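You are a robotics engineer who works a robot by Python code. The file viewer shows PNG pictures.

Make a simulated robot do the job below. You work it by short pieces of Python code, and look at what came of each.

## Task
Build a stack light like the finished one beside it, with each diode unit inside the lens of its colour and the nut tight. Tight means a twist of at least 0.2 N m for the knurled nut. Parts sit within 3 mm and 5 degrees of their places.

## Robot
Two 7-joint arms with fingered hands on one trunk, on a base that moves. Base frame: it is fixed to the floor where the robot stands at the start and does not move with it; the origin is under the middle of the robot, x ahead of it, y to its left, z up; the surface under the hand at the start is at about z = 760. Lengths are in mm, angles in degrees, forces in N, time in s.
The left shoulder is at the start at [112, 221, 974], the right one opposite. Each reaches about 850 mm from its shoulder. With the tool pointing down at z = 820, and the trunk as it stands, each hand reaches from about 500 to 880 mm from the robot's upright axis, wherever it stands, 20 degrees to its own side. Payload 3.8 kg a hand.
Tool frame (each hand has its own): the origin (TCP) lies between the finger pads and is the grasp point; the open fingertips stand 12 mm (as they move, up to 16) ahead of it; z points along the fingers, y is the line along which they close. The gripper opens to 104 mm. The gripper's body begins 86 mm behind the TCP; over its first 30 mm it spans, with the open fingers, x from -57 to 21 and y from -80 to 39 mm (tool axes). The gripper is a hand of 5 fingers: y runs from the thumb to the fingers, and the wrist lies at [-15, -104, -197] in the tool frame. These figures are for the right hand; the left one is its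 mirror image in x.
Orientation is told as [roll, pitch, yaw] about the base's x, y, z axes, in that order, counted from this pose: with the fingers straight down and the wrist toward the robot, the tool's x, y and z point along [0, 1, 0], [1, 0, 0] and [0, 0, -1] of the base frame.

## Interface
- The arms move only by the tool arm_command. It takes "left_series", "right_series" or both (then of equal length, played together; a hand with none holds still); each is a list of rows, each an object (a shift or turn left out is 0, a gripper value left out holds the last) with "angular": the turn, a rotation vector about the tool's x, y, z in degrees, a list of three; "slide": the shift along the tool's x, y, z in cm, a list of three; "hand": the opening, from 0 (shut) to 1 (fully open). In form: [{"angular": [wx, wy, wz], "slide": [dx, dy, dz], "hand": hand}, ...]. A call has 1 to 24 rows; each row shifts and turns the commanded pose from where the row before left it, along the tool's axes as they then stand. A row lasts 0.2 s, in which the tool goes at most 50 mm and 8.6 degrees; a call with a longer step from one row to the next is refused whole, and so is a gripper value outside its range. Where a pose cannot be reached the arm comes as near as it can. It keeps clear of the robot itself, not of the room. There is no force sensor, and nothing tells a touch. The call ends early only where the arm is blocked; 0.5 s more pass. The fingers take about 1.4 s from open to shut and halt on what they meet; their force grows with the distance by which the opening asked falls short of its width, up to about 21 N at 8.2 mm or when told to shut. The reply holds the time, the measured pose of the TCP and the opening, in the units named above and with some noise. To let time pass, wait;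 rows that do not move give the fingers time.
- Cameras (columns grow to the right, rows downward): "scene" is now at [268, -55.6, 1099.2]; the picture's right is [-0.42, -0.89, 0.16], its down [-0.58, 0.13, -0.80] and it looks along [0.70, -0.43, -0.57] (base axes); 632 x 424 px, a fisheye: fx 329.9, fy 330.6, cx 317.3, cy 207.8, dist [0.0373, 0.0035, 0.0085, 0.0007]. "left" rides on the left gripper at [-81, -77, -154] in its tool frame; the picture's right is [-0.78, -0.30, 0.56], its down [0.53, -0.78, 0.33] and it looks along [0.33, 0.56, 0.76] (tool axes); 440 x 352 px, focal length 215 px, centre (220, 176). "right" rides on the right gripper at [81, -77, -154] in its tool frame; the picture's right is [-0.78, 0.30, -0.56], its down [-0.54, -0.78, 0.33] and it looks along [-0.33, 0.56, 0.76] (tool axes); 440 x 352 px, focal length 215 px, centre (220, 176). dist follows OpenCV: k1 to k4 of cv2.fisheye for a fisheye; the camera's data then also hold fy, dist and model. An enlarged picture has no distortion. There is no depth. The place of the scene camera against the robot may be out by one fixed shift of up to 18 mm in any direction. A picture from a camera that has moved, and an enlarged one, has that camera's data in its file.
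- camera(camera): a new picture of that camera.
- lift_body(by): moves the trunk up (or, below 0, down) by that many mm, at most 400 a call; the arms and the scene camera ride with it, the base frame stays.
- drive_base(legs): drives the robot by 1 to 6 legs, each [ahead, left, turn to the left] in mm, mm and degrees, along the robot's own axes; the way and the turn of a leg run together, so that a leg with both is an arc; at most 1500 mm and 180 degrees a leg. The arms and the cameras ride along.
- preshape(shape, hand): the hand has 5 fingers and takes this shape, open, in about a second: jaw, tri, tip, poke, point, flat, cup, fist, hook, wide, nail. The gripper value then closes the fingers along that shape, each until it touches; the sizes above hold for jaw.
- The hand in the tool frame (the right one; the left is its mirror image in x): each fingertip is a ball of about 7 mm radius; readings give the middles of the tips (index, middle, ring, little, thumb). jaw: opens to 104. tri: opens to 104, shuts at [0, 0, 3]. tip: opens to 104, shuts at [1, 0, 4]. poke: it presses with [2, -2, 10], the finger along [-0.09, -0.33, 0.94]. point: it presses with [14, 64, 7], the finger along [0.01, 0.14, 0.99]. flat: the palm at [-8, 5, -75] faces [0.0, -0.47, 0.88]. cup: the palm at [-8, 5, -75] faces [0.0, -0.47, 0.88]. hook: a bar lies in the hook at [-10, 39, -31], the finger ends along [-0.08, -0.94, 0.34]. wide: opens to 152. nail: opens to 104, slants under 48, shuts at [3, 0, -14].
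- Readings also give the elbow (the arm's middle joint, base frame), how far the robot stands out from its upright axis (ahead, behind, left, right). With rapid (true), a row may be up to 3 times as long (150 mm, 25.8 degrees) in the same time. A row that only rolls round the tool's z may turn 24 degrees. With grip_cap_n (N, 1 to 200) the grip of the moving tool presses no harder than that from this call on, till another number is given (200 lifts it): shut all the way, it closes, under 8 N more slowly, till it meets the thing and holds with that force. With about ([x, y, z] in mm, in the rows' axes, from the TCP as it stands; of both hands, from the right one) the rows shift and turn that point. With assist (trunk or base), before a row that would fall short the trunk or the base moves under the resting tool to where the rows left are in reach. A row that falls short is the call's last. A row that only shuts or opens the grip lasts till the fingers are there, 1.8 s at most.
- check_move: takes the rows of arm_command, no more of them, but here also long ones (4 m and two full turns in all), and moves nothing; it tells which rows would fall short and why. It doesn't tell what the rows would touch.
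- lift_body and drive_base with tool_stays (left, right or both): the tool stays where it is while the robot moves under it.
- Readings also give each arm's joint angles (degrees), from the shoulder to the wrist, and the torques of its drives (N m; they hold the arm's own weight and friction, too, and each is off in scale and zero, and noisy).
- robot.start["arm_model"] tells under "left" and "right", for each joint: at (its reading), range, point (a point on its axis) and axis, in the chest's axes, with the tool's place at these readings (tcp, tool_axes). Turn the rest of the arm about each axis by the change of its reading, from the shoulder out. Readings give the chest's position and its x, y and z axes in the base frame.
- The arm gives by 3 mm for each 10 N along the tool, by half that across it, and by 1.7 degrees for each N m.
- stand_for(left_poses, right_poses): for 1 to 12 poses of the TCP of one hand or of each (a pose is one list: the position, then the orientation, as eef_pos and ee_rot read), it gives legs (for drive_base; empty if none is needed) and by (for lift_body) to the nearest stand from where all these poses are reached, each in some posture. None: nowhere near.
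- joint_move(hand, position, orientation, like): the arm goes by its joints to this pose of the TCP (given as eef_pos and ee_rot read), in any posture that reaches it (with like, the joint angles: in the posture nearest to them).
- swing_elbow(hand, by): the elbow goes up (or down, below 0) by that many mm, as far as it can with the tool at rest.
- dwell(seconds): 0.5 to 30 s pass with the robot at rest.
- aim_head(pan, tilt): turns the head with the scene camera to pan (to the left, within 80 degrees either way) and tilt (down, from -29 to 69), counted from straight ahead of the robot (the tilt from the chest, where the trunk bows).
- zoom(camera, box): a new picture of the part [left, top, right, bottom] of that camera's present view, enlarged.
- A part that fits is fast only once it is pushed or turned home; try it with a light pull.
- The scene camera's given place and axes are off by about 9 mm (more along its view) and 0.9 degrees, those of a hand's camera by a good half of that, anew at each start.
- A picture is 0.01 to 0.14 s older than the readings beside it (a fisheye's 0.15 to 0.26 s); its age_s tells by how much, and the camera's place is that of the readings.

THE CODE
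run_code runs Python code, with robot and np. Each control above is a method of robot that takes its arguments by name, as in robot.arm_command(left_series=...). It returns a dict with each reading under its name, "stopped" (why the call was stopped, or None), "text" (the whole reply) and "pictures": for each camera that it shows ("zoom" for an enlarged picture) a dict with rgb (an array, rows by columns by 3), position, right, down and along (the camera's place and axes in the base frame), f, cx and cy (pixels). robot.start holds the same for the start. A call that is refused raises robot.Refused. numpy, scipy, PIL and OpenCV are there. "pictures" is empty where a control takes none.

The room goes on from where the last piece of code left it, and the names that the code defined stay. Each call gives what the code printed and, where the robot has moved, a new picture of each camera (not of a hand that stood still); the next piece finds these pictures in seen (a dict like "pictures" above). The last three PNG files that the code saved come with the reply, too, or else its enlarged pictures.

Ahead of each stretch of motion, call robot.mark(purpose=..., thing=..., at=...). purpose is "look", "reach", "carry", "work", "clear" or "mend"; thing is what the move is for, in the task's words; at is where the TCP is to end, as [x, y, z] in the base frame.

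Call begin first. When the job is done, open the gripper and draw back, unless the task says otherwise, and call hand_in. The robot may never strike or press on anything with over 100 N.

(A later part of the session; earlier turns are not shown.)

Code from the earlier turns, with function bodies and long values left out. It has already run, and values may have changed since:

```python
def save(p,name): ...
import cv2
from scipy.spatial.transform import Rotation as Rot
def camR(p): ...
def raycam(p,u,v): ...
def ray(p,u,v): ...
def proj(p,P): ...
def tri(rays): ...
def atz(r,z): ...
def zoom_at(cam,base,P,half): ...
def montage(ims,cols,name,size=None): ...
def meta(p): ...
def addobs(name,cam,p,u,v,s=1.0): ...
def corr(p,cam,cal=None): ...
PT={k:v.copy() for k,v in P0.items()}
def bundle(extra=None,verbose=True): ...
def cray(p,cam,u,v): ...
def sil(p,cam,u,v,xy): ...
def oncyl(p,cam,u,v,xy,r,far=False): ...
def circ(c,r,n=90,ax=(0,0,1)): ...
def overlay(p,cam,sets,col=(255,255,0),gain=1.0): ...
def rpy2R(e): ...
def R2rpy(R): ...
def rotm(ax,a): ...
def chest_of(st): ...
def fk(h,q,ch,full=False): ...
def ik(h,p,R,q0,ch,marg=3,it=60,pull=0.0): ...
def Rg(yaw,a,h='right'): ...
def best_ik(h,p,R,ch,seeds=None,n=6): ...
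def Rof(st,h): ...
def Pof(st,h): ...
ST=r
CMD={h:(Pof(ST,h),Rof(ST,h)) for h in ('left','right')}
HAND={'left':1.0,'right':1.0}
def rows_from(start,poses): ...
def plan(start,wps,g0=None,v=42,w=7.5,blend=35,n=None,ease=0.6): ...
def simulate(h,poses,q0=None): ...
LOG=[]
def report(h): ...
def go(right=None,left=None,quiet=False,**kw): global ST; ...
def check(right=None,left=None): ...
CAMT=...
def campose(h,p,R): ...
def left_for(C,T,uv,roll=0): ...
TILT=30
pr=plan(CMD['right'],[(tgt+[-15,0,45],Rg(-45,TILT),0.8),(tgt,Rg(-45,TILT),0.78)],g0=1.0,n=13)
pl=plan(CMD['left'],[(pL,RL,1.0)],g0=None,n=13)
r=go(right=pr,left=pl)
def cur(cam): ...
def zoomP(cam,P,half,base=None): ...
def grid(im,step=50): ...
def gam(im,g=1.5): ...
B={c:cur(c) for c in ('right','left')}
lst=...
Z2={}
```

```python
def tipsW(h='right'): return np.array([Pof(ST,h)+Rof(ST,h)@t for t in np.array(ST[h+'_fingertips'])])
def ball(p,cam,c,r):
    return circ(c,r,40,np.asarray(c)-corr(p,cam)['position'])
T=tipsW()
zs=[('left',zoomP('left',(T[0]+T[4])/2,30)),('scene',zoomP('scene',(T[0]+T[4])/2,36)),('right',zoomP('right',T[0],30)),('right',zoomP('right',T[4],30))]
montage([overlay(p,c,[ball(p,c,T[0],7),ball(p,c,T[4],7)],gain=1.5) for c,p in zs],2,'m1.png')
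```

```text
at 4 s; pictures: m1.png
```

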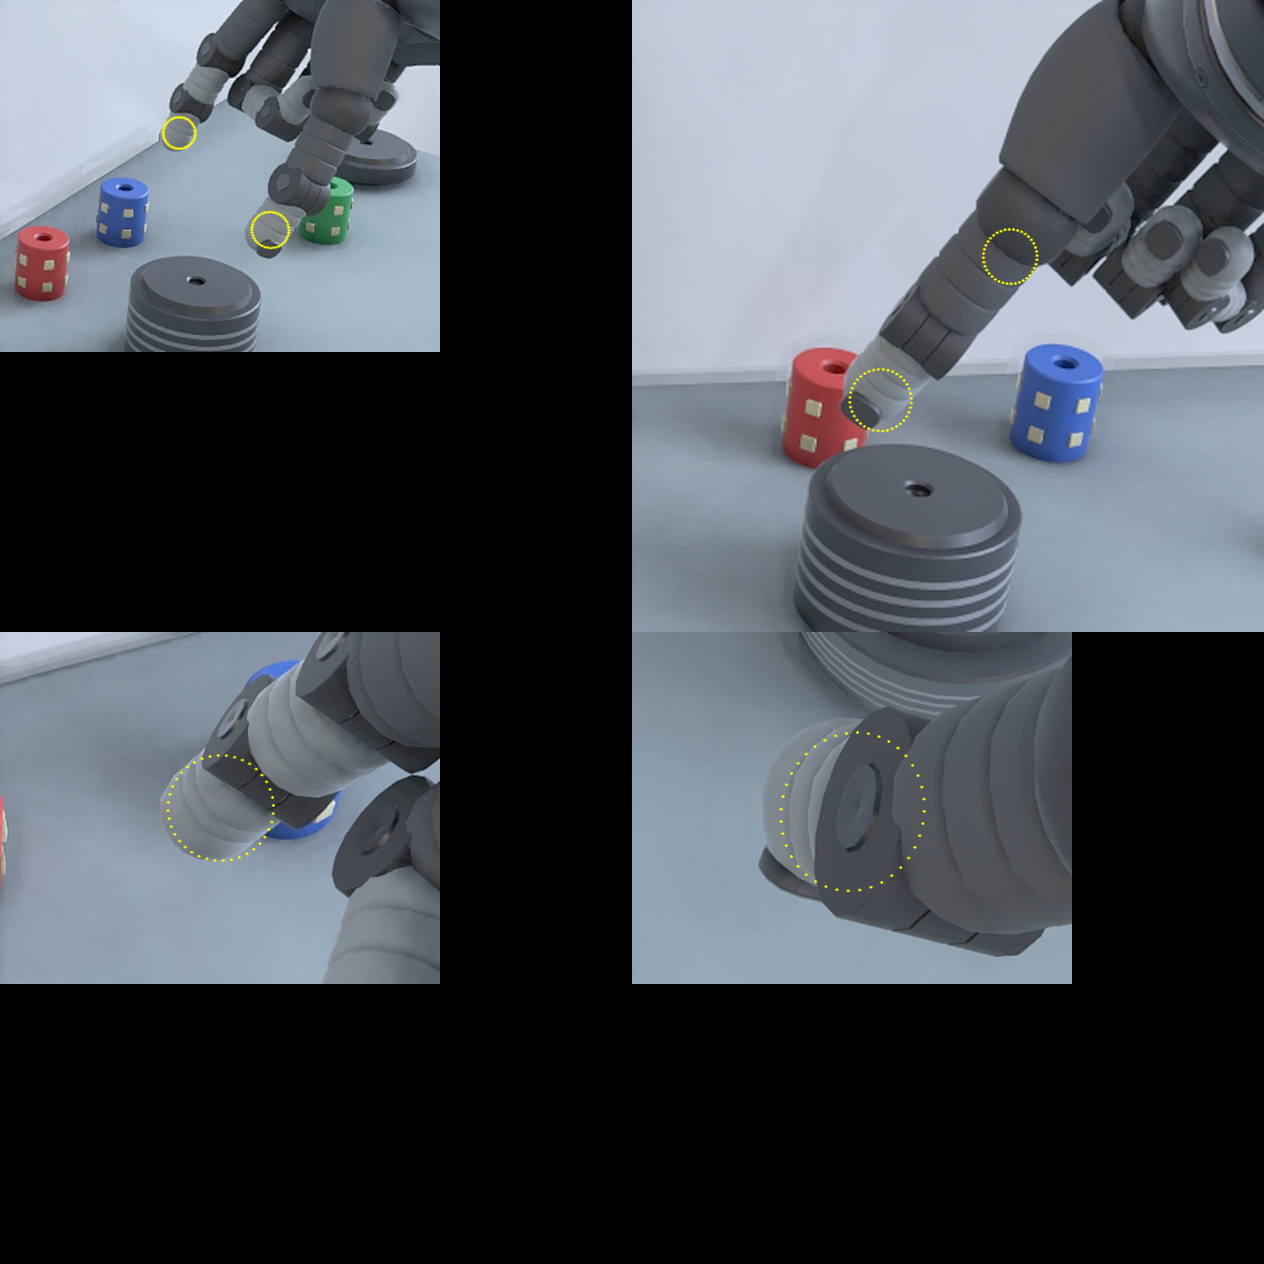

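```python
PINCH=np.array([0,0,4.])
Rb=Rg(-45,TILT)
g=np.array([PT['buz'][0],PT['buz'][1],782.5])-Rb@PINCH
print(g)
go(right=plan(CMD['right'],[(g+[0,0,25],Rb,0.72),(g,Rb,0.68)],g0=HAND['right'],v=25))
go(right=[(g,Rb,0.0)],grip_cap_n=12)
print(ST['right_fingertips'])
c0=np.array([PT['buz'][0],PT['buz'][1],785])
zs=[('left',zoomP('left',c0,30)),('right',zoomP('right',c0,55)),('scene',zoomP('scene',c0,36))]
montage([overlay(p,c,[circ(PT['buz'],4.2,20),circ(PT['buz'],22.5)],gain=1.5) for c,p in zs],3,'m1.png')
```

```text
[ 742.17 -318.65  785.96]
right at [ 741.  -317.8  786.2] [30.0, -0.2, -44.8] err [-1.17  0.85  0.24] [-0.14 -0.14  0.2 ] open 72.5 q [114.3, 58.6, -99.1, 87.5, 55.3, -51.3, 98.7] tau [14.25, -0.97, 7.24, -0.62, -0.59, 0.58, 0.04]
right at [ 741.1 -317.9  785.8] [30.0, -0.2, -44.8] err [-1.07  0.75 -0.16] [-0.14 -0.14  0.2 ] open 50.0 q [114.3, 58.5, -99.2, 87.5, 55.3, -51.3, 98.8] tau [14.7, -0.53, 7.36, -0.32, -0.59, 0.56, 0.07]
[[0.0, 31.4, 4.0], [-9.5, -4.1, -49.3], [-25.3, -7.5, -56.7], [-36.3, -7.6, -64.1], [-0.5, -35.3, 3.1]]
at 7 s; pictures: scene, right, m1.png
```

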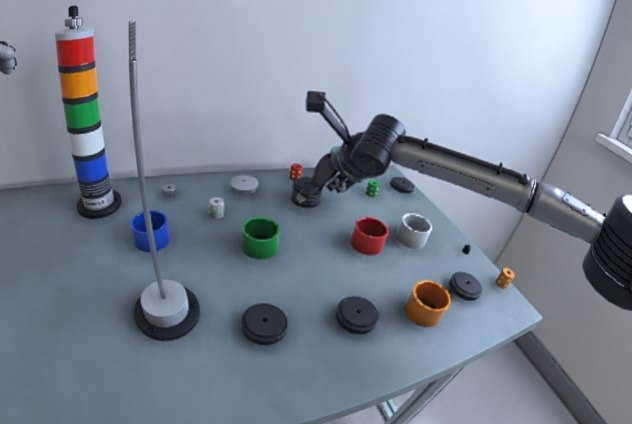

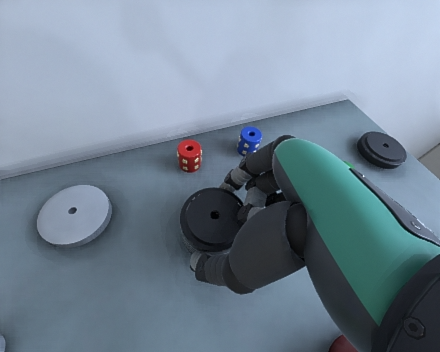

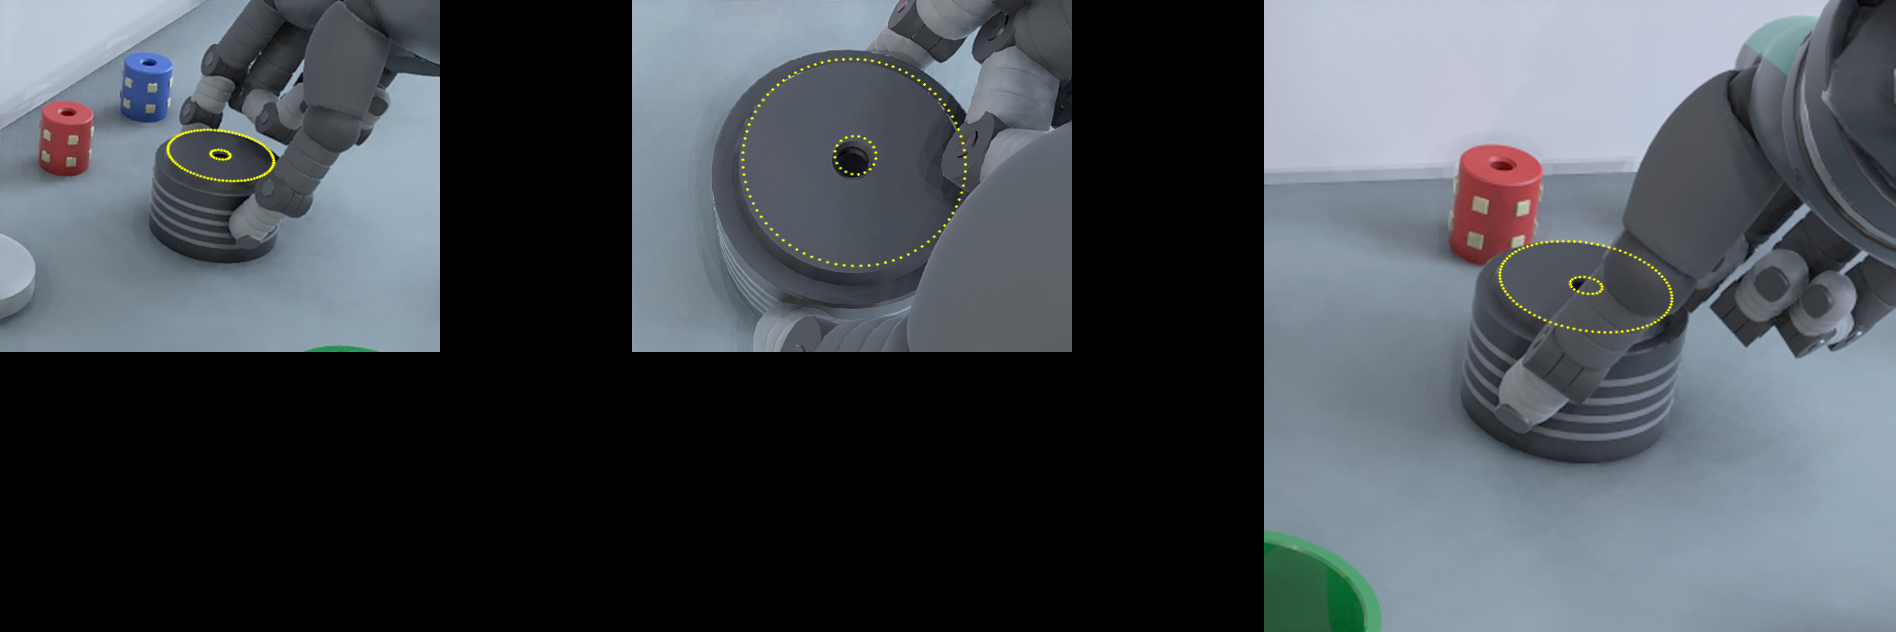

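```python
TAB=758.0
ROD=PT['rodtop'].copy()
Rr=Rg(0,TILT)
def inhand(Pw): return Rof(ST,'right').T@(np.asarray(Pw)-Pof(ST,'right'))
bot_t=inhand([PT['buz'][0],PT['buz'][1],TAB]);print(bot_t)
def carry_plan(bot_t,gap=8,R=None,lift=60):
    R=Rr if R is None else R
    p0,R0_=CMD['right'];end=ROD+[0,0,gap]-R@bot_t
    d=(p0-end)[:2];L=np.linalg.norm(d);d/=L
    mid=end+np.r_[d*min(75,L*0.8),14]
    return plan(CMD['right'],[(p0+[0,0,lift],R0_),(mid,R),(end+[0,0,14],R),(end,R)],blend=40)
pr=carry_plan(bot_t);print(len(pr));print(np.array([p for p,_,_ in pr]));print([round(e,1) for q,e in simulate('right',pr)])
robot.mark(purpose='carry',thing='buzzer unit',at=[547,-41,817])
go(right=pr)
def views(c0,hs=34,hl=34,hr=45):
    return [('scene',zoomP('scene',c0,hs)),('left',zoomP('left',c0,hl)),('right',zoomP('right',c0,hr))]
c0=ROD+[0,0,18]
zs=views(c0,55,40,55)
bw=Pof(ST,'right')+Rof(ST,'right')@bot_t
montage([overlay(p,c,[circ(bw,27.8),circ(bw+[0,0,37.1],22.7),circ(bw+[0,0,37.1],4.2,20),circ(ROD,2,12)],gain=1.5) for c,p in zs],3,'m1.png')
```

```text
[-11.98   1.2   25.19]
14
[[ 742.17 -318.65  810.72]
 [ 737.93 -312.68  849.11]
 [ 723.6  -292.54  880.71]
 [ 707.4  -269.75  911.03]
 [ 691.19 -246.96  941.36]
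 [ 674.99 -224.17  971.69]
 [ 658.78 -201.38 1002.02]
 [ 642.58 -178.59 1032.34]
 [ 626.37 -155.8  1062.67]
 [ 610.17 -133.01 1093.  ]
 [ 593.08 -108.97 1119.84]
 [ 572.02  -79.35 1131.05]
 [ 548.45  -46.21 1130.81]
 [ 546.24  -43.11 1117.29]]
[np.float64(0.0), np.float64(0.0), np.float64(0.0), np.float64(0.0), np.float64(0.0), np.float64(0.0), np.float64(0.0), np.float64(0.0), np.float64(0.0), np.float64(0.0), np.float64(0.0), np.float64(0.0), np.float64(0.0), np.float64(0.0)]
right at [ 546.   -44.2 1116.6] [29.8, -0.1, -0.1] err [-0.24 -1.09 -0.69] [-0.2 -0.1 -0.1] open 48.3 q [146.2, 43.2, -79.6, 97.3, 100.2, -77.8, 72.0] tau [11.76, -1.05, 6.22, -3.54, -0.29, 0.93, -0.01]
at 10 s; pictures: scene, right, m1.png
```

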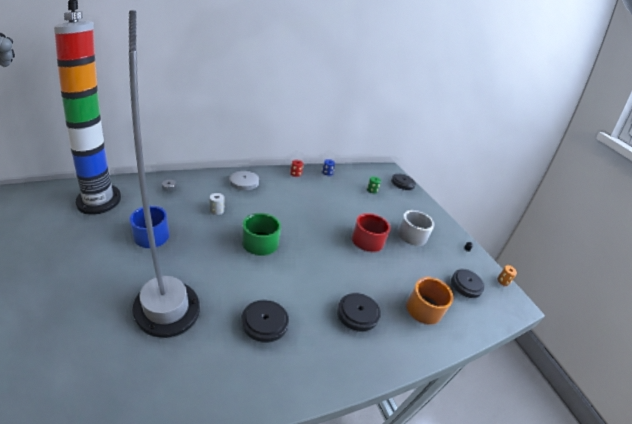

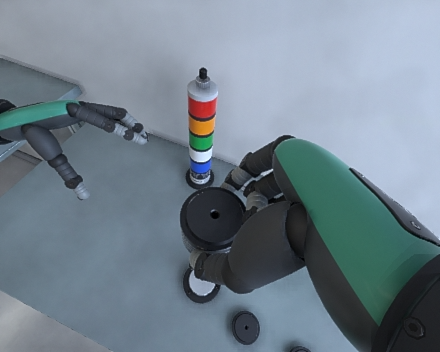

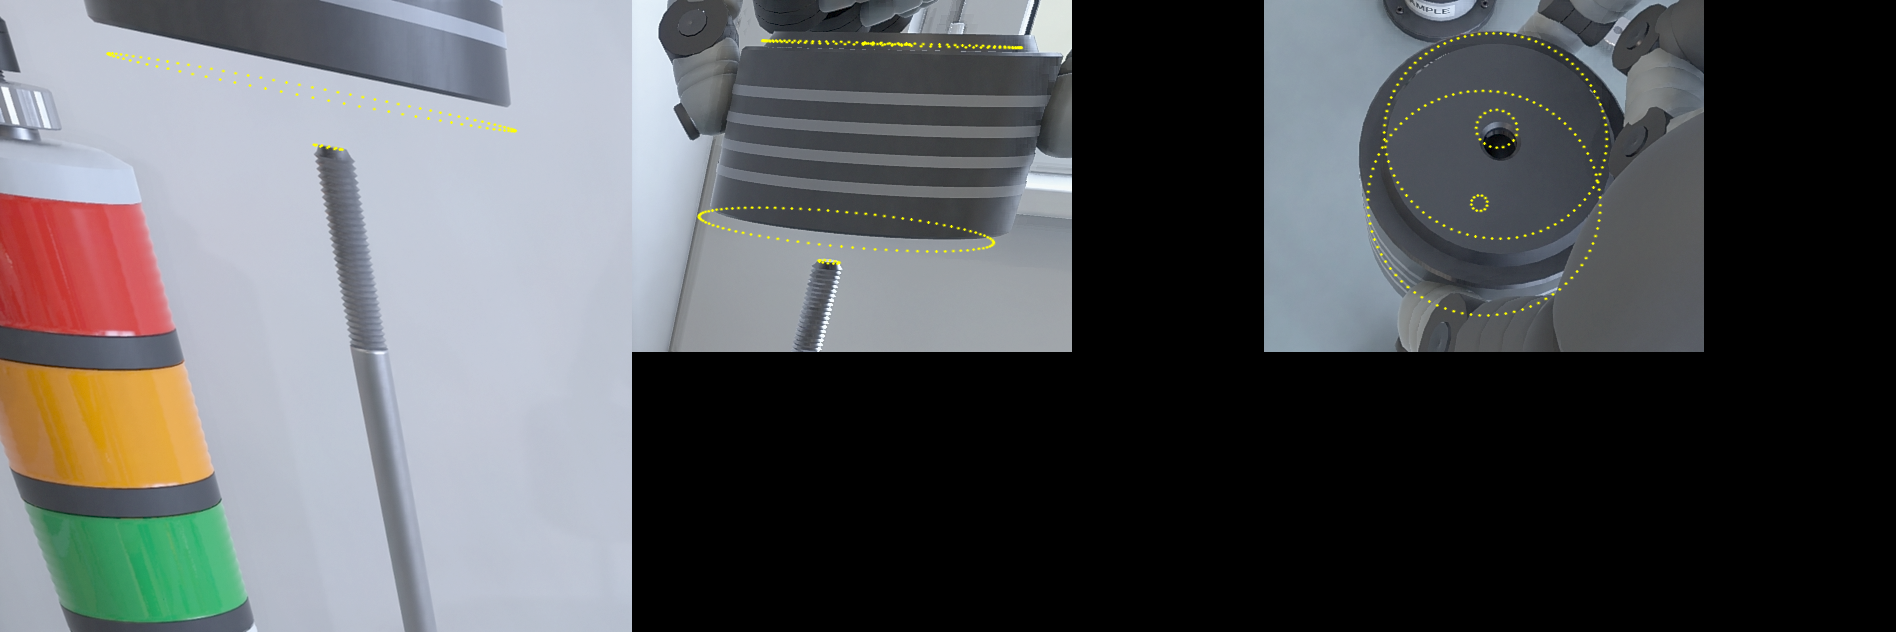

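```python
print(ST['right_fingertips'],ST['chest position'])
p=zs[2][1];print((p['position']-Pof(ST,'right'))@Rof(ST,'right'))
robot.mark(purpose='look',thing='buzzer unit over the rod',at=[546,-44,1117])
r=robot.aim_head(pan=-18,tilt=6);ST=r;report('right');print(meta(cur('scene')))
def rectify(p,cam,c,hw=40,z0=-25,z1=55,s=0.125):
    q=corr(p,cam);d=(np.asarray(c)-q['position']);d[2]=0;D=np.linalg.norm(d);d/=D;e=np.array([d[1],-d[0],0])
    xs=np.arange(-hw,hw+1e-6,s);zz=np.arange(z1,z0-1e-6,-s)
    P=np.asarray(c)+xs[None,:,None]*e+zz[:,None,None]*np.array([0,0,1.])
    uv=proj(q,P).astype(np.float32)
    im=cv2.remap(np.asarray(p['rgb']).astype(np.uint8),uv[...,0],uv[...,1],cv2.INTER_CUBIC)
    return dict(im=im,xs=xs,zz=zz,e=e,d=d,D=D,s=s,c=np.array(c),h=q['position'][2]-c[2])
def ticks(rc,g=1.4):
    im=gam(rc['im'],g).copy();s=rc['s']
    for x in range(int(np.ceil(rc['xs'][0]/5))*5,int(rc['xs'][-1])+1,5):
        u=int(round((x-rc['xs'][0])/s));cv2.line(im,(u,im.shape[0]-8),(u,im.shape[0]),(255,255,0),1)
        if x%10==0: cv2.putText(im,str(x),(u-8,im.shape[0]-12),0,0.4,(255,255,0),1)
    for z in range(int(np.ceil(rc['zz'][-1]/5))*5,int(rc['zz'][0])+1,5):
        v=int(round((rc['zz'][0]-z)/s));cv2.line(im,(0,v),(8,v),(255,255,0),1)
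        if z%10==0: cv2.putText(im,str(z),(10,v+4),0,0.4,(255,255,0),1)
    return im
c0=ROD+[0,0,15]
V={'scene':zoomP('scene',c0,58),'left':zoomP('left',c0,46)}
RC={c:rectify(V[c],c,ROD) for c in V}
print({c:(RC[c]['e'],RC[c]['D'],RC[c]['h']) for c in RC})
montage([ticks(RC[c]) for c in RC],2,'m1.png')
```

```text
[[0.0, 31.4, 4.0], [-9.2, -2.9, -58.4], [-25.1, -5.6, -66.0], [-37.1, -4.9, -70.7], [1.2, -34.2, 3.1]] [75.3, -0.8, 987.7]
[  79.57  -77.78 -156.72]
right at [ 546.   -44.1 1116.7] [29.8, -0.1, 0.0] err [-0.24 -0.99 -0.59] [-0.2 -0.1 -0. ] open 48.3 q [146.1, 43.2, -79.6, 97.3, 100.2, -77.8, 71.9] tau [12.31, -1.63, 5.96, -3.29, -0.38, 0.86, 0.05]
{'position': array([ 283.3,  -37.7, 1116.1]), 'right': array([-0.29, -0.95,  0.11]), 'down': array([-0.45,  0.03, -0.89]), 'along': array([ 0.84, -0.31, -0.44]), 'f': 329.9, 'cx': 317.3, 'cy': 207.8, 'fy': 330.6, 'dist': array([0.04, 0.  , 0.01, 0.  ]), 'model': 'fisheye', 'age_s': 0.226}
{'scene': (array([-0.01, -1.  ,  0.  ]), np.float64(248.7706295717435), np.float64(34.65481112595717)), 'left': (array([-1.  , -0.06,  0.  ]), np.float64(305.1044258515911), np.float64(46.96218400446969))}
at 11 s; pictures: scene, m1.png
```

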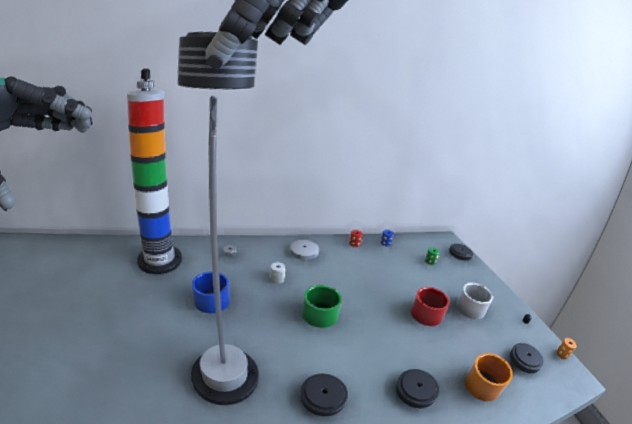

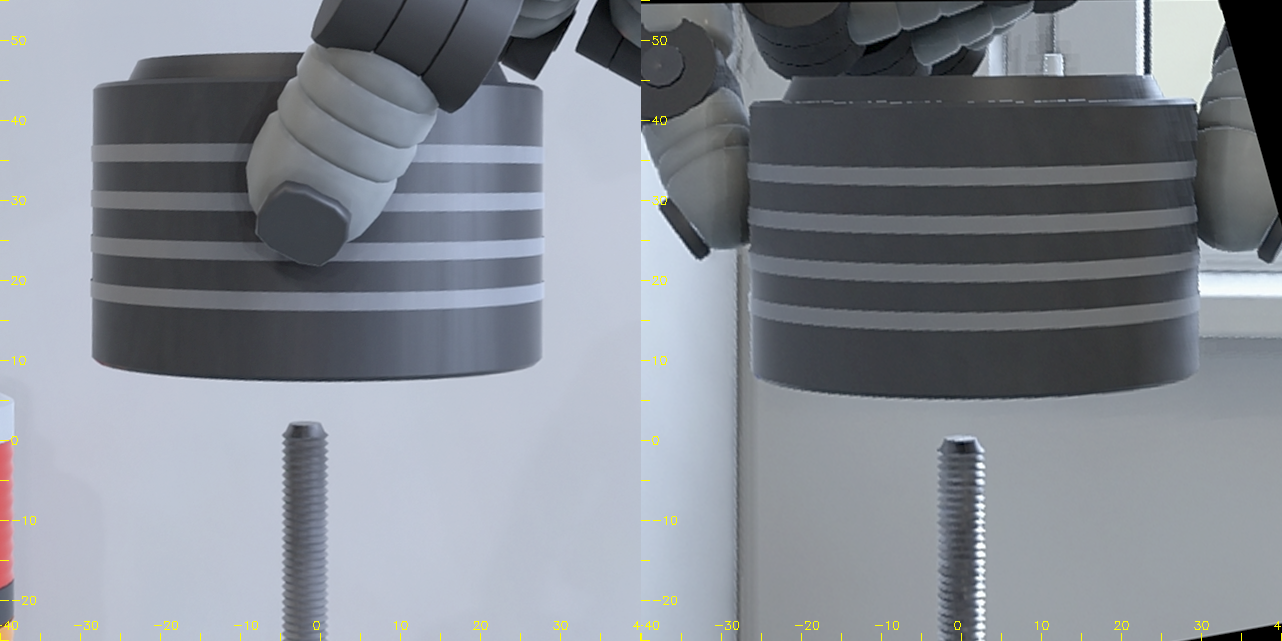

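```python
from scipy.ndimage import gaussian_filter,map_coordinates
def gradx(rc):
    im=np.log(rc['im'].astype(float)+25)
    g=gaussian_filter(im,(2.0,1.3,0),order=(0,1,0));return np.sqrt((g**2).sum(-1))
def fitcyl(rc,r,z0,z1,x0=0,dx=5,tmax=4,dr=0.5,G=None,excl=None):
    """centre at z0, slope(deg), apparent radius of an upright cylinder seen between z0 and z1"""
    G=gradx(rc) if G is None else G;s=rc['s']
    Gs=np.sqrt(np.minimum(G,np.percentile(G,99.5)))
    zs=np.arange(z0,z1,0.25);zm=(z0+z1)/2;rows=(rc['zz'][0]-zs)/s
    ra=r/np.sqrt(1-(r/rc['D'])**2);best=(-1,)
    cs=np.arange(x0-dx,x0+dx,0.06)
    for t in (np.arange(-tmax,tmax+0.01,0.2) if tmax else [0]):
        off=np.tan(np.radians(t))*(zs-zm)
        xs=np.arange(x0-dx-ra-dr-1,x0+dx+ra+dr+1,0.03)
        prof=map_coordinates(Gs,[np.repeat(rows[:,None],len(xs),1),(xs[None]+off[:,None]-rc['xs'][0])/s],order=1).mean(0)
        for R in np.arange(ra-dr,ra+dr+0.001,0.05):
            sc=np.sqrt(np.interp(cs-R,xs,prof)*np.interp(cs+R,xs,prof));i=sc.argmax()
            if sc[i]>best[0]: best=(sc[i],cs[i],t,R)
    return dict(x=best[1],t=best[2],R=best[3],zm=zm,z0=z0,z1=z1,sc=best[0])
def drawfit(im,rc,f,col=(255,0,0)):
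    for sg in (-1,1):
        for z in np.arange(f['z0'],f['z1'],1.5):
            x=f['x']+sg*f['R']+np.tan(np.radians(f['t']))*(z-f['zm'])
            cv2.circle(im,(int(round((x-rc['xs'][0])/rc['s'])),int(round((rc['zz'][0]-z)/rc['s']))),1,col,-1)
def fs(f): return 'x %.2f t %.1f R %.2f'%(f['x'],f['t'],f['R'])
ims=[];res={}
for c in RC:
    fr=fitcyl(RC[c],2.8,-23,-3,tmax=0,dx=4);fp=fitcyl(RC[c],27.9,12,41);res[c]=(fr,fp)
    print(c,'rod',fs(fr),'part',fs(fp))
for k,l in (('pre',LOG[0]),):
    print((B['right']['position']-Pof(l,'right'))@Rof(l,'right'),np.degrees(Rot.from_matrix((Rof(l,'right').T@camR(B['right']))@CAMT['right'][1].T).as_rotvec()))
p=cur('right');print((p['position']-Pof(ST,'right'))@Rof(ST,'right'),np.degrees(Rot.from_matrix((Rof(ST,'right').T@camR(p))@CAMT['right'][1].T).as_rotvec()))
print(fk('right',ST['right_joint angles'],chest_of(ST))[0],Pof(ST,'right'))
for l in LOG: print(fk('right',l['right_joint angles'],chest_of(l))[0]-Pof(l,'right'))
```

```text
scene rod x -1.90 t 0.0 R 2.60 part x -0.44 t 0.2 R 28.08
left rod x -0.40 t 0.0 R 2.30 part x 1.48 t -0.2 R 28.02
[  81.34  -76.07 -154.49] [-0.11 -0.09  0.06]
[  80.63  -76.8  -154.26] [-0.03  0.06  0.12]
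[ 545.75  -44.68 1117.47] [ 546.   -44.1 1116.7]
[ 0.08 -0.14  0.76]
[ 0.88 -1.76  0.8 ]
[ 0.64 -0.77  0.23]
[-0.48 -0.82  1.66]
at 11 s; pictures: none, as the robot has not moved
```

```python
def measure(r,z0,z1,show=True,dx=5,rodz=(-62,-34),zr=(-25,55),hw=40,tmax=4,name='m1.png',dr=0.5,zz=None):
    out={};ims=[]
    for c in ('scene','left'):
        b=cur(c)
        sc=(58 if c=='scene' else 44)*max(hw/40,(zr[1]-zr[0])/80)
        p=zoomP(c,ROD+[0,0,(zr[0]+zr[1])/2],max(sc,30),b);pr_=zoomP(c,ROD+[0,0,np.mean(rodz)],36 if c=='scene' else 30,b)
        rr=rectify(pr_,c,ROD,hw=10,z0=rodz[0]-2,z1=rodz[1]+2,s=0.1);fr=fitcyl(rr,2.95,rodz[0],rodz[1],tmax=0,dx=4,dr=0.15)
        rc=rectify(p,c,ROD,hw=hw,z0=zr[0],z1=zr[1],s=hw/320);a,b_=(zz or {}).get(c,(z0,z1))
        fp=fitcyl(rc,r,a,b_,x0=fr['x'],dx=dx,tmax=tmax,dr=dr)
        im=ticks(rc);drawfit(im,rc,fp);drawfit(im,rc,dict(fr,z0=zr[0],z1=0),(0,255,0));ims.append(im)
        out[c]=dict(rc=rc,fr=fr,fp=fp);print(c,'rod',fs(fr),'| part',fs(fp))
    E=np.array([out[c]['rc']['e'][:2] for c in out])
    off=np.linalg.solve(E,[out[c]['fp']['x']-out[c]['fr']['x'] for c in out])
    tl=np.linalg.solve(E,[out[c]['fp']['t'] for c in out])
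    print('offset at mid height',off,'lean of top (deg) toward x,y',tl)
    if show: montage(ims,2,name)
    return off,tl,out
off,tl,out=measure(27.9,12,41,show=False)
robot.mark(purpose='carry',thing='buzzer unit',at=[547,-41,817])
p,R=CMD['right']
go(right=plan(CMD['right'],[(p+np.r_[-off,-6],R)],n=2))
off,tl,out=measure(27.9,6,35)
```

```text
scene rod x -1.90 t 0.0 R 2.90 | part x -0.42 t 0.2 R 28.08
left rod x -0.10 t 0.0 R 3.00 | part x 1.50 t -0.4 R 28.07
offset at mid height [-1.51 -1.47] lean of top (deg) toward x,y [ 0.41 -0.2 ]
right at [ 545.4  -42.3 1112.7] [29.8, -0.1, 0.0] err [-2.36 -0.66  1.41] [-0.2 -0.1 -0. ] open 48.2 q [145.7, 43.3, -79.7, 98.1, 99.8, -77.3, 72.4] tau [12.41, -1.13, 6.07, -3.41, -0.41, 0.85, 0.0]
scene rod x -1.42 t 0.0 R 2.90 | part x -2.40 t 0.0 R 28.03
left rod x -0.10 t 0.0 R 3.00 | part x 1.74 t 0.0 R 28.22
offset at mid height [-1.91  1.  ] lean of top (deg) toward x,y [-0. -0.]
at 13 s; pictures: scene, right, m1.png
```

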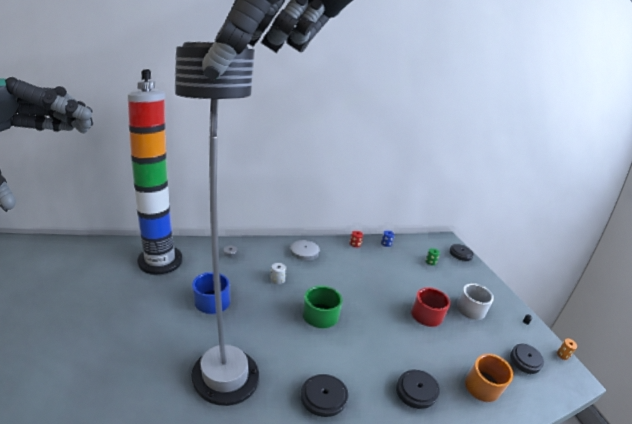

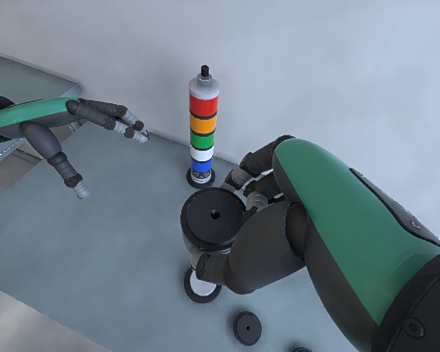

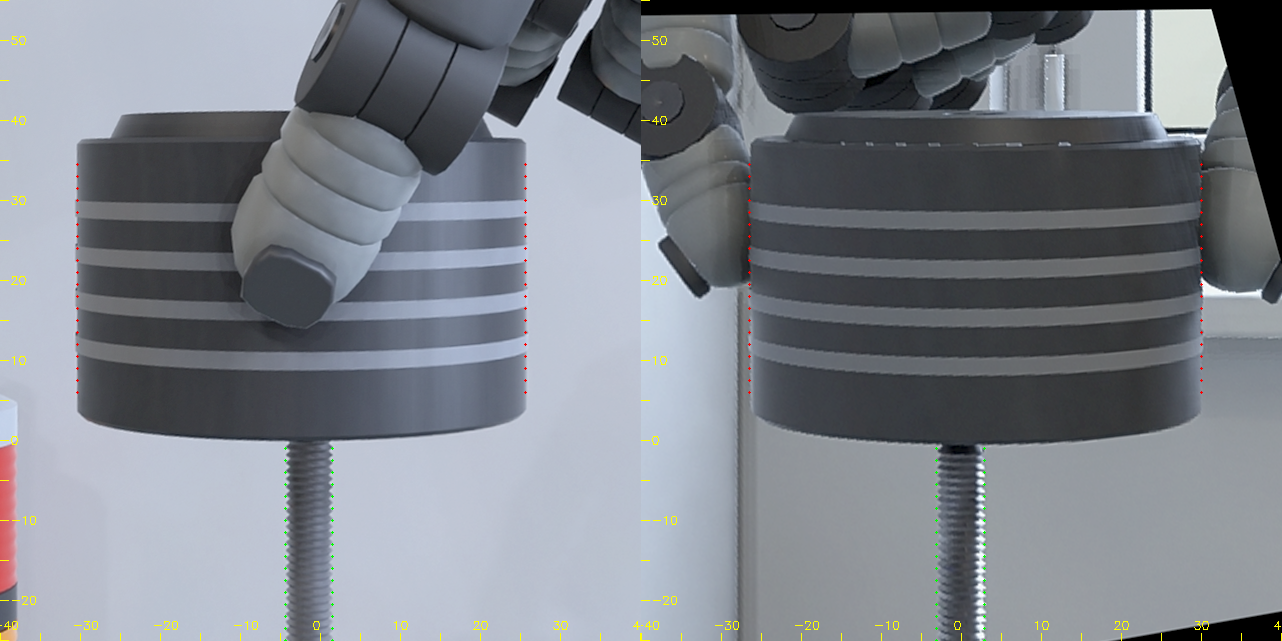

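```python
for l in LOG: print(l['time_s'],l['chest position'],l['chest axes'][0],l['robot x, y, heading'],l['left_eef_pos'])
print(LOG[-1]['text'])
ST=robot.dwell(seconds=1.0);report('right');print(ST['chest position'],ST['chest axes'][0])
off,tl,out=measure(27.9,6,35,show=False)
print([out[c]['rc']['h'] for c in out])
```

```text
4.0 [73.4, 0.1, 991.8] [0.9343, 0.0, -0.3566] [-0.2, -1.6, 0.2] [612.7, 131.7, 1023.4]
5.3 [73.9, 0.1, 991.7] [0.9341, 0.0, -0.3571] [-0.1, -1.6, 0.2] [613.6, 131.3, 1022.6]
6.8 [73.9, 0.1, 991.6] [0.934, 0.0, -0.3572] [-0.1, -1.6, 0.2] [613.6, 131.2, 1022.5]
10.1 [75.3, -0.8, 987.7] [0.9316, 0.0, -0.3634] [-0.1, -1.6, 0.2] [613.5, 131.0, 1022.9]
12.7 [75.2, -0.5, 987.7] [0.9317, 0.0, -0.3633] [-0.1, -1.6, 0.2] [613.4, 131.4, 1022.7]
time_s: 12.7
left_eef_pos: [613.4, 131.4, 1022.7]
left_ee_rot: [-47.3, -29.0, -34.5]
left_opening: 103.9
left_shape: jaw
left_fingertips: [[-5.0, 57.4, 2.7], [10.5, 59.4, 4.2], [28.2, 60.0, -0.3], [43.5, 57.5, -19.6], [-0.8, -58.7, 1.9]]
left_joint angles: [79.7, 39.4, -19.7, 86.7, 110.0, -71.7, 1.4]
left_joint torques: [11.52, 3.39, 6.82, 2.44, 0.68, 0.92, -0.05]
left_elbow: [323.4, 400.4, 876.5]
right_eef_pos: [545.4, -42.3, 1112.7]
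right_ee_rot: [29.8, -0.1, 0.0]
right_opening: 48.2
right_shape: tip
right_fingertips: [[0.0, 31.4, 4.0], [-9.2, -2.9, -58.4], [-25.1, -5.6, -66.0], [-37.1, -4.9, -70.7], [-0.6, -33.9, 2.7]]
right_joint angles: [145.7, 43.3, -79.7, 98.1, 99.8, -77.3, 72.4]
right_joint torques: [12.41, -1.13, 6.07, -3.41, -0.41, 0.85, 0.0]
right_elbow: [299.2, -401.7, 1112.5]
right joints allow a turn about the tool's z of: [90.0, -140.0]
trunk travel left (down, up): [-79.0, 377.0]
robot x, y, heading: [-0.1, -1.6, 0.2]
stands out: [697.0, 316.0, 472.0, 472.0]
chest position: [75.2, -0.5, 987.7]
chest axes: [[0.9317, 0.0, -0.3633], [0.0, 1.0, 0.0], [0.3633, 0.0, 0.9317]]
head pan, tilt: [-17.9, 6.0]
right at [ 547.2  -42.3 1112.1] [29.8, -0.1, 0.0] err [-0.56 -0.66  0.81] [-0.2 -0.1 -0. ] open 48.2 q [145.6, 43.3, -79.7, 98.1, 99.7, -77.2, 72.4] tau [12.46, -1.59, 5.99, -3.35, -0.37, 0.85, 0.01]
[75.3, -0.5, 987.7] [0.9316, 0.0, -0.3634]
scene rod x -1.42 t 0.0 R 2.90 | part x -1.92 t 0.0 R 28.08
left rod x -0.16 t 0.0 R 3.00 | part x 1.08 t 0.2 R 28.22
offset at mid height [-1.27  0.51] lean of top (deg) toward x,y [-0.2  0. ]
[np.float64(34.655872933322144), np.float64(46.96223951500201)]
at 14 s; pictures: scene, 131_zoom.png, 133_zoom.png, 134_zoom.png
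```

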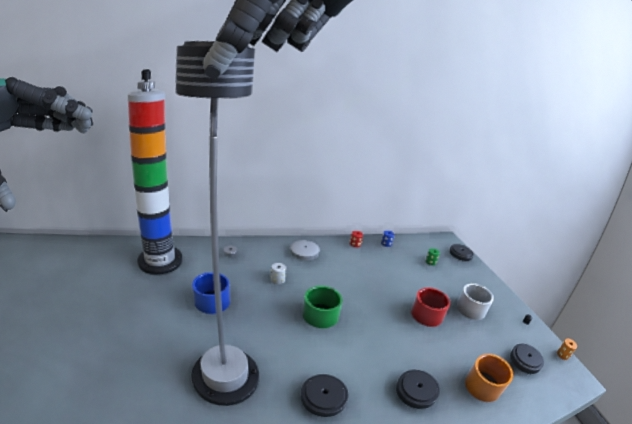

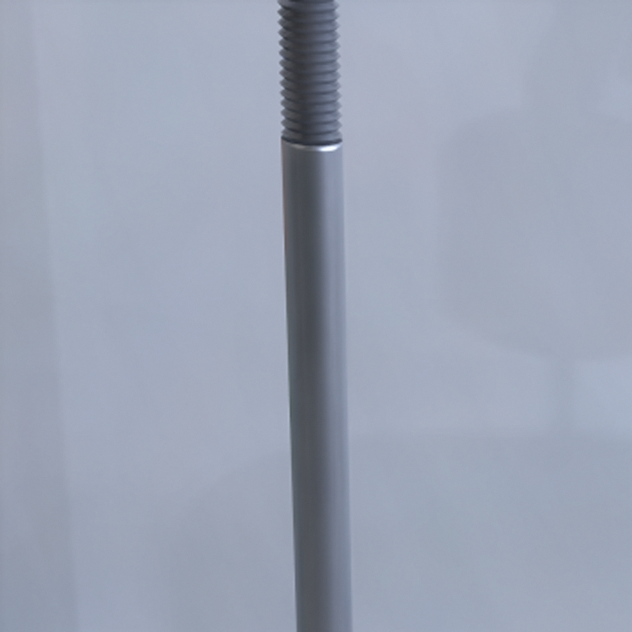

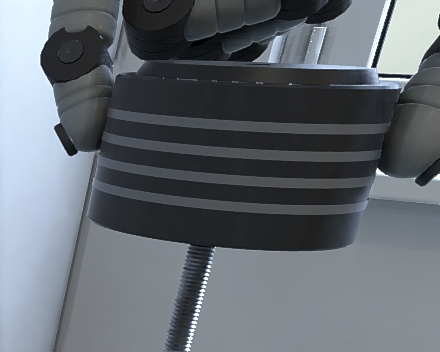

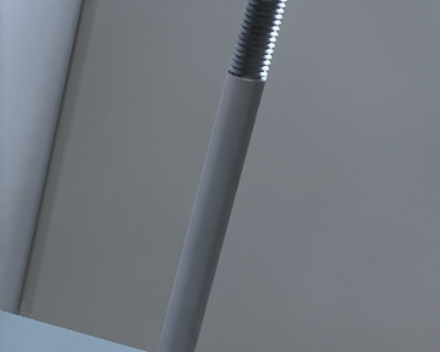

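```python
p,R=CMD['right']
a=p+[1.1,-0.4,0]
go(right=[(a+[0,0,-z],R,None) for z in (0.5,2,4,6,9,12)])
off,tl,out=measure(27.9,-6,23)
print(ST['right_fingertips'])
```

```text
right at [ 547.4  -41.3 1099.6] [29.8, -0.1, 0.0] err [-1.46  0.74  0.31] [-0.2 -0.1 -0. ] open 48.2 q [144.5, 44.2, -80.0, 100.0, 98.7, -76.2, 73.1] tau [11.92, -1.97, 6.19, -3.3, -0.4, 0.95, -0.01]
scene rod x -1.48 t 0.0 R 2.90 | part x -1.92 t -1.2 R 27.98
left rod x -0.10 t 0.0 R 3.00 | part x 0.18 t 0.4 R 28.22
offset at mid height [-0.31  0.44] lean of top (deg) toward x,y [-0.48  1.2 ]
[[0.0, 31.4, 4.0], [-9.2, -2.9, -58.4], [-25.1, -5.6, -66.0], [-37.1, -4.9, -70.7], [-0.6, -33.9, 2.7]]
at 15 s; pictures: scene, right, m1.png
```

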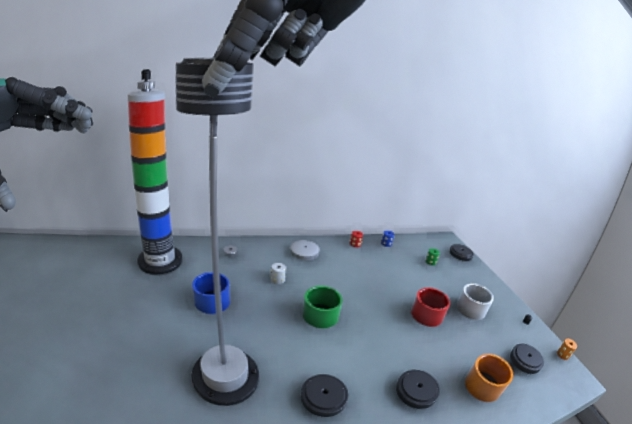

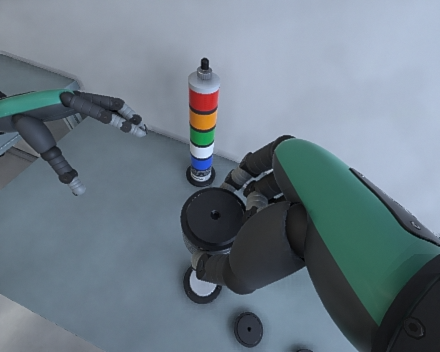

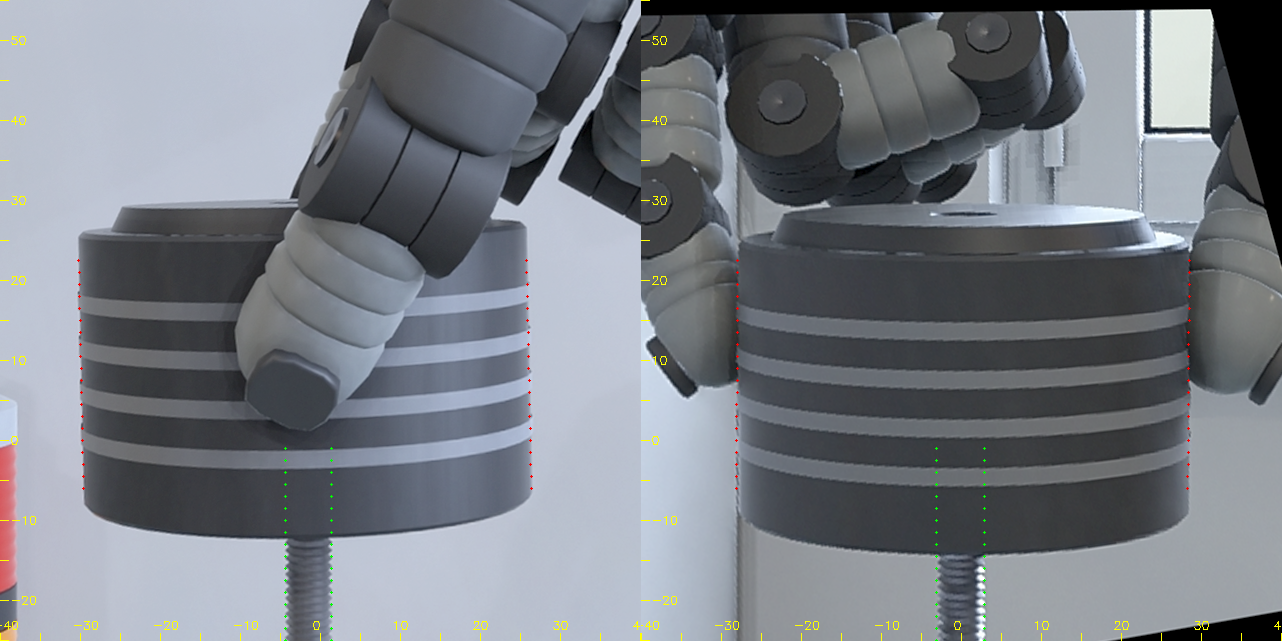

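```python
def slide_plan(p,R,z1,vmax=26,first=(5,8,12,16,20),last=(12,6)):
    L=p[2]-z1;st=[];
    for f in first:
        if sum(st)+f+sum(last)<L: st.append(f)
    rem=L-sum(st)-sum(last)
    if rem>0:
        n=int(np.ceil(rem/vmax));st+=[rem/n]*n+list(last)
    else:
        n=max(2,int(np.ceil(L/5)));st=[L/n]*n
    return [(p-[0,0,z],R,None) for z in np.cumsum(st)]
p,R=CMD['right'];p=p+[0.2,-0.4,0]
pr=slide_plan(p,R,820.);print(len(pr))
go(right=pr);print(ST['right_fingertips'])
def look(z,hw=45,h=45,name='m1.png',cams=('scene','left','right')):
    ims=[]
    for c in cams:
        P=np.r_[ROD[:2],z];b=cur(c)
        D=np.linalg.norm(P-b['position'])
        if c=='right':
            ims.append(cv2.resize(gam(zoomP(c,P,55,b)['rgb']),(600,480)));continue
        p=zoomP(c,P,max(30,1.25*max(hw,h)*b['f']/D*(1.0 if c=='scene' else 1.35)),b)
        ims.append(ticks(rectify(p,c,P,hw=hw,z0=-h,z1=h,s=hw/260)))
    montage(ims,len(ims),name)
look(800)
```

```text
15
right at [548.5 -42.5 820.7] [29.8, 0.0, 0.0] err [-0.56 -0.06  0.7 ] [-0.2  0.  -0. ] open 48.6 q [122.1, 56.5, -98.8, 125.8, 62.3, -51.0, 91.4] tau [12.06, -0.02, 6.98, -0.71, -0.61, 0.53, 0.02]
[[0.0, 31.4, 4.0], [-9.2, -2.9, -58.4], [-25.1, -5.6, -66.0], [-37.1, -4.9, -70.7], [-0.6, -33.9, 2.7]]
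at 19 s; pictures: scene, right, m1.png
```

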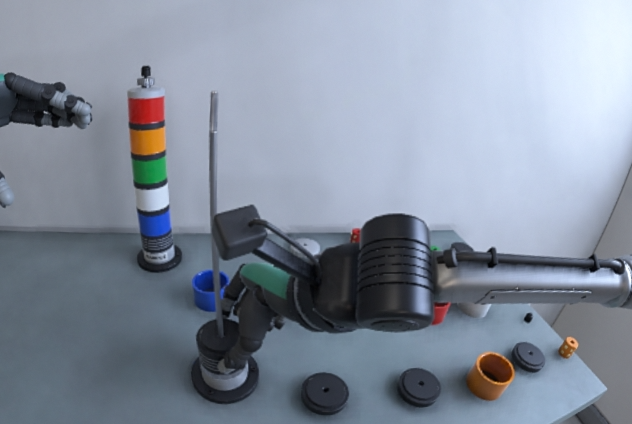

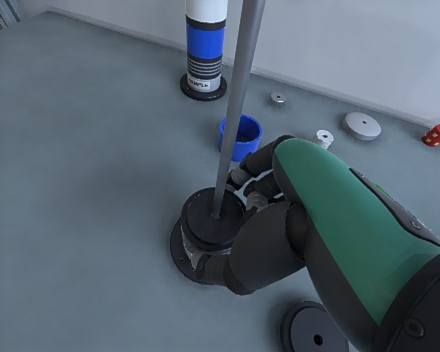

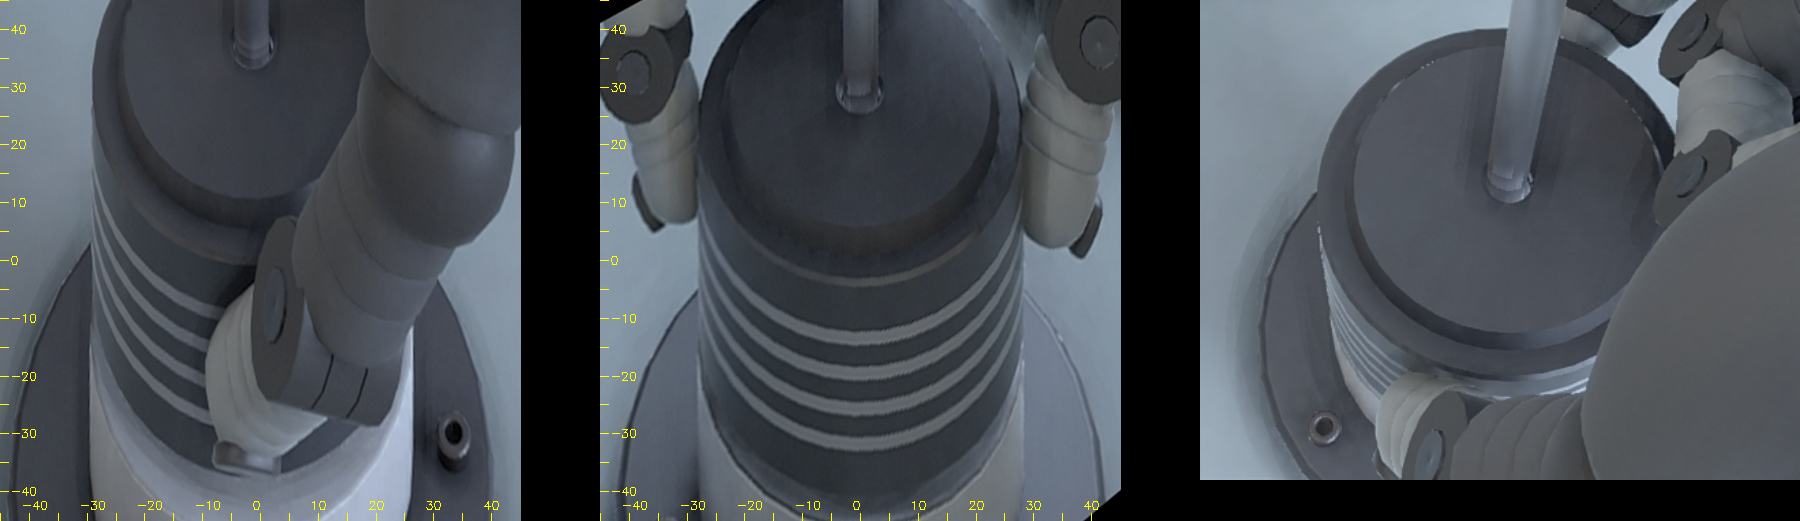

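```python
p,R=CMD['right']
go(right=[(p-[0,0,2.5],R,None),(p-[0,0,4.5],R,None)])
robot.mark(purpose='clear',thing='buzzer unit',at=[548,-110,850])
p,R=CMD['right']
go(right=[(p,R,0.70)])
PINCH=np.array([0,-1.0,4.])
def grasp_pose(k,z,yaw):
    R=Rg(yaw,TILT);return np.r_[PT[k][:2],z]-R@PINCH,R
def reach_plan(k,z,yaw,op,above=32,via=None,out=(0,-75,40),hi=75):
    p,R=CMD['right'];g,Rk=grasp_pose(k,z,yaw)
    w=[(p+out,R,HAND['right'])]+(via or [])+[(g+[0,0,hi],Rk,op),(g+[0,0,above],Rk,op)]
    return plan(CMD['right'],w,g0=HAND['right'],blend=45)
pr=reach_plan('dB',777,-70,0.40)
print(len(pr),max(e for q,e in simulate('right',pr)));print(np.array([p for p,_,_ in pr]))
robot.mark(purpose='reach',thing='blue diode unit',at=[818,-400,780])
go(right=pr);print(ST['right_fingertips'])
def precheck(k,rads,half=45,name='m1.png',cams=('right','left','scene')):
    T=tipsW();ims=[]
    for c in cams:
        p=zoomP(c,PT[k],half if c=='right' else 30)
        ims.append(cv2.resize(overlay(p,c,[circ(PT[k]+[0,0,dz],r,int(12+r*2)) for r,dz in rads],gain=1.4),(550,440) if c!='scene' else (440,440)))
    montage(ims,len(ims),name)
precheck('dB',[(4.3,0),(11.9,-0.5)])
```

```text
right at [548.6 -42.1 816.2] [29.8, -0.1, 0.0] err [-0.46  0.34  0.7 ] [-0.2 -0.1 -0. ] open 48.6 q [121.5, 56.4, -99.0, 125.7, 61.5, -50.7, 91.8] tau [11.93, -0.68, 7.1, -0.84, -0.65, 0.56, 0.07]
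right at [548.2 -41.9 815.9] [29.8, -0.1, 0.0] err [-0.86  0.54  0.4 ] [-0.2 -0.1 -0. ] open 72.6 q [121.5, 56.4, -99.0, 125.8, 61.4, -50.8, 91.9] tau [11.85, -0.88, 6.72, -0.66, -0.43, 0.56, 0.01]
14 0.02890859348044439
[[ 549.06  -63.59  826.78]
 [ 550.89  -98.4   844.3 ]
 [ 564.14 -130.6   853.95]
 [ 589.11 -160.1   855.49]
 [ 616.33 -189.09  855.49]
 [ 643.54 -218.07  855.49]
 [ 670.76 -247.06  855.48]
 [ 697.98 -276.04  855.48]
 [ 725.19 -305.03  855.48]
 [ 752.41 -334.01  855.47]
 [ 779.62 -363.    855.47]
 [ 806.36 -391.47  854.76]
 [ 816.18 -401.94  829.24]
 [ 816.18 -401.94  812.46]]
right at [ 815.8 -404.4  813.5] [30.1, 0.0, -70.0] err [-0.38 -2.46  1.04] [ 0.03 -0.09  0.  ] open 41.5 q [116.6, 41.7, -100.2, 56.1, 57.1, -60.0, 106.3] tau [17.94, -0.02, 5.38, -1.43, -0.61, 0.46, -0.06]
[[-0.2, 27.9, 3.8], [-9.0, -4.5, -47.0], [-25.0, -6.8, -55.3], [-35.4, -8.2, -62.3], [0.0, -28.8, 3.5]]
at 24 s; pictures: scene, right, m1.png
```

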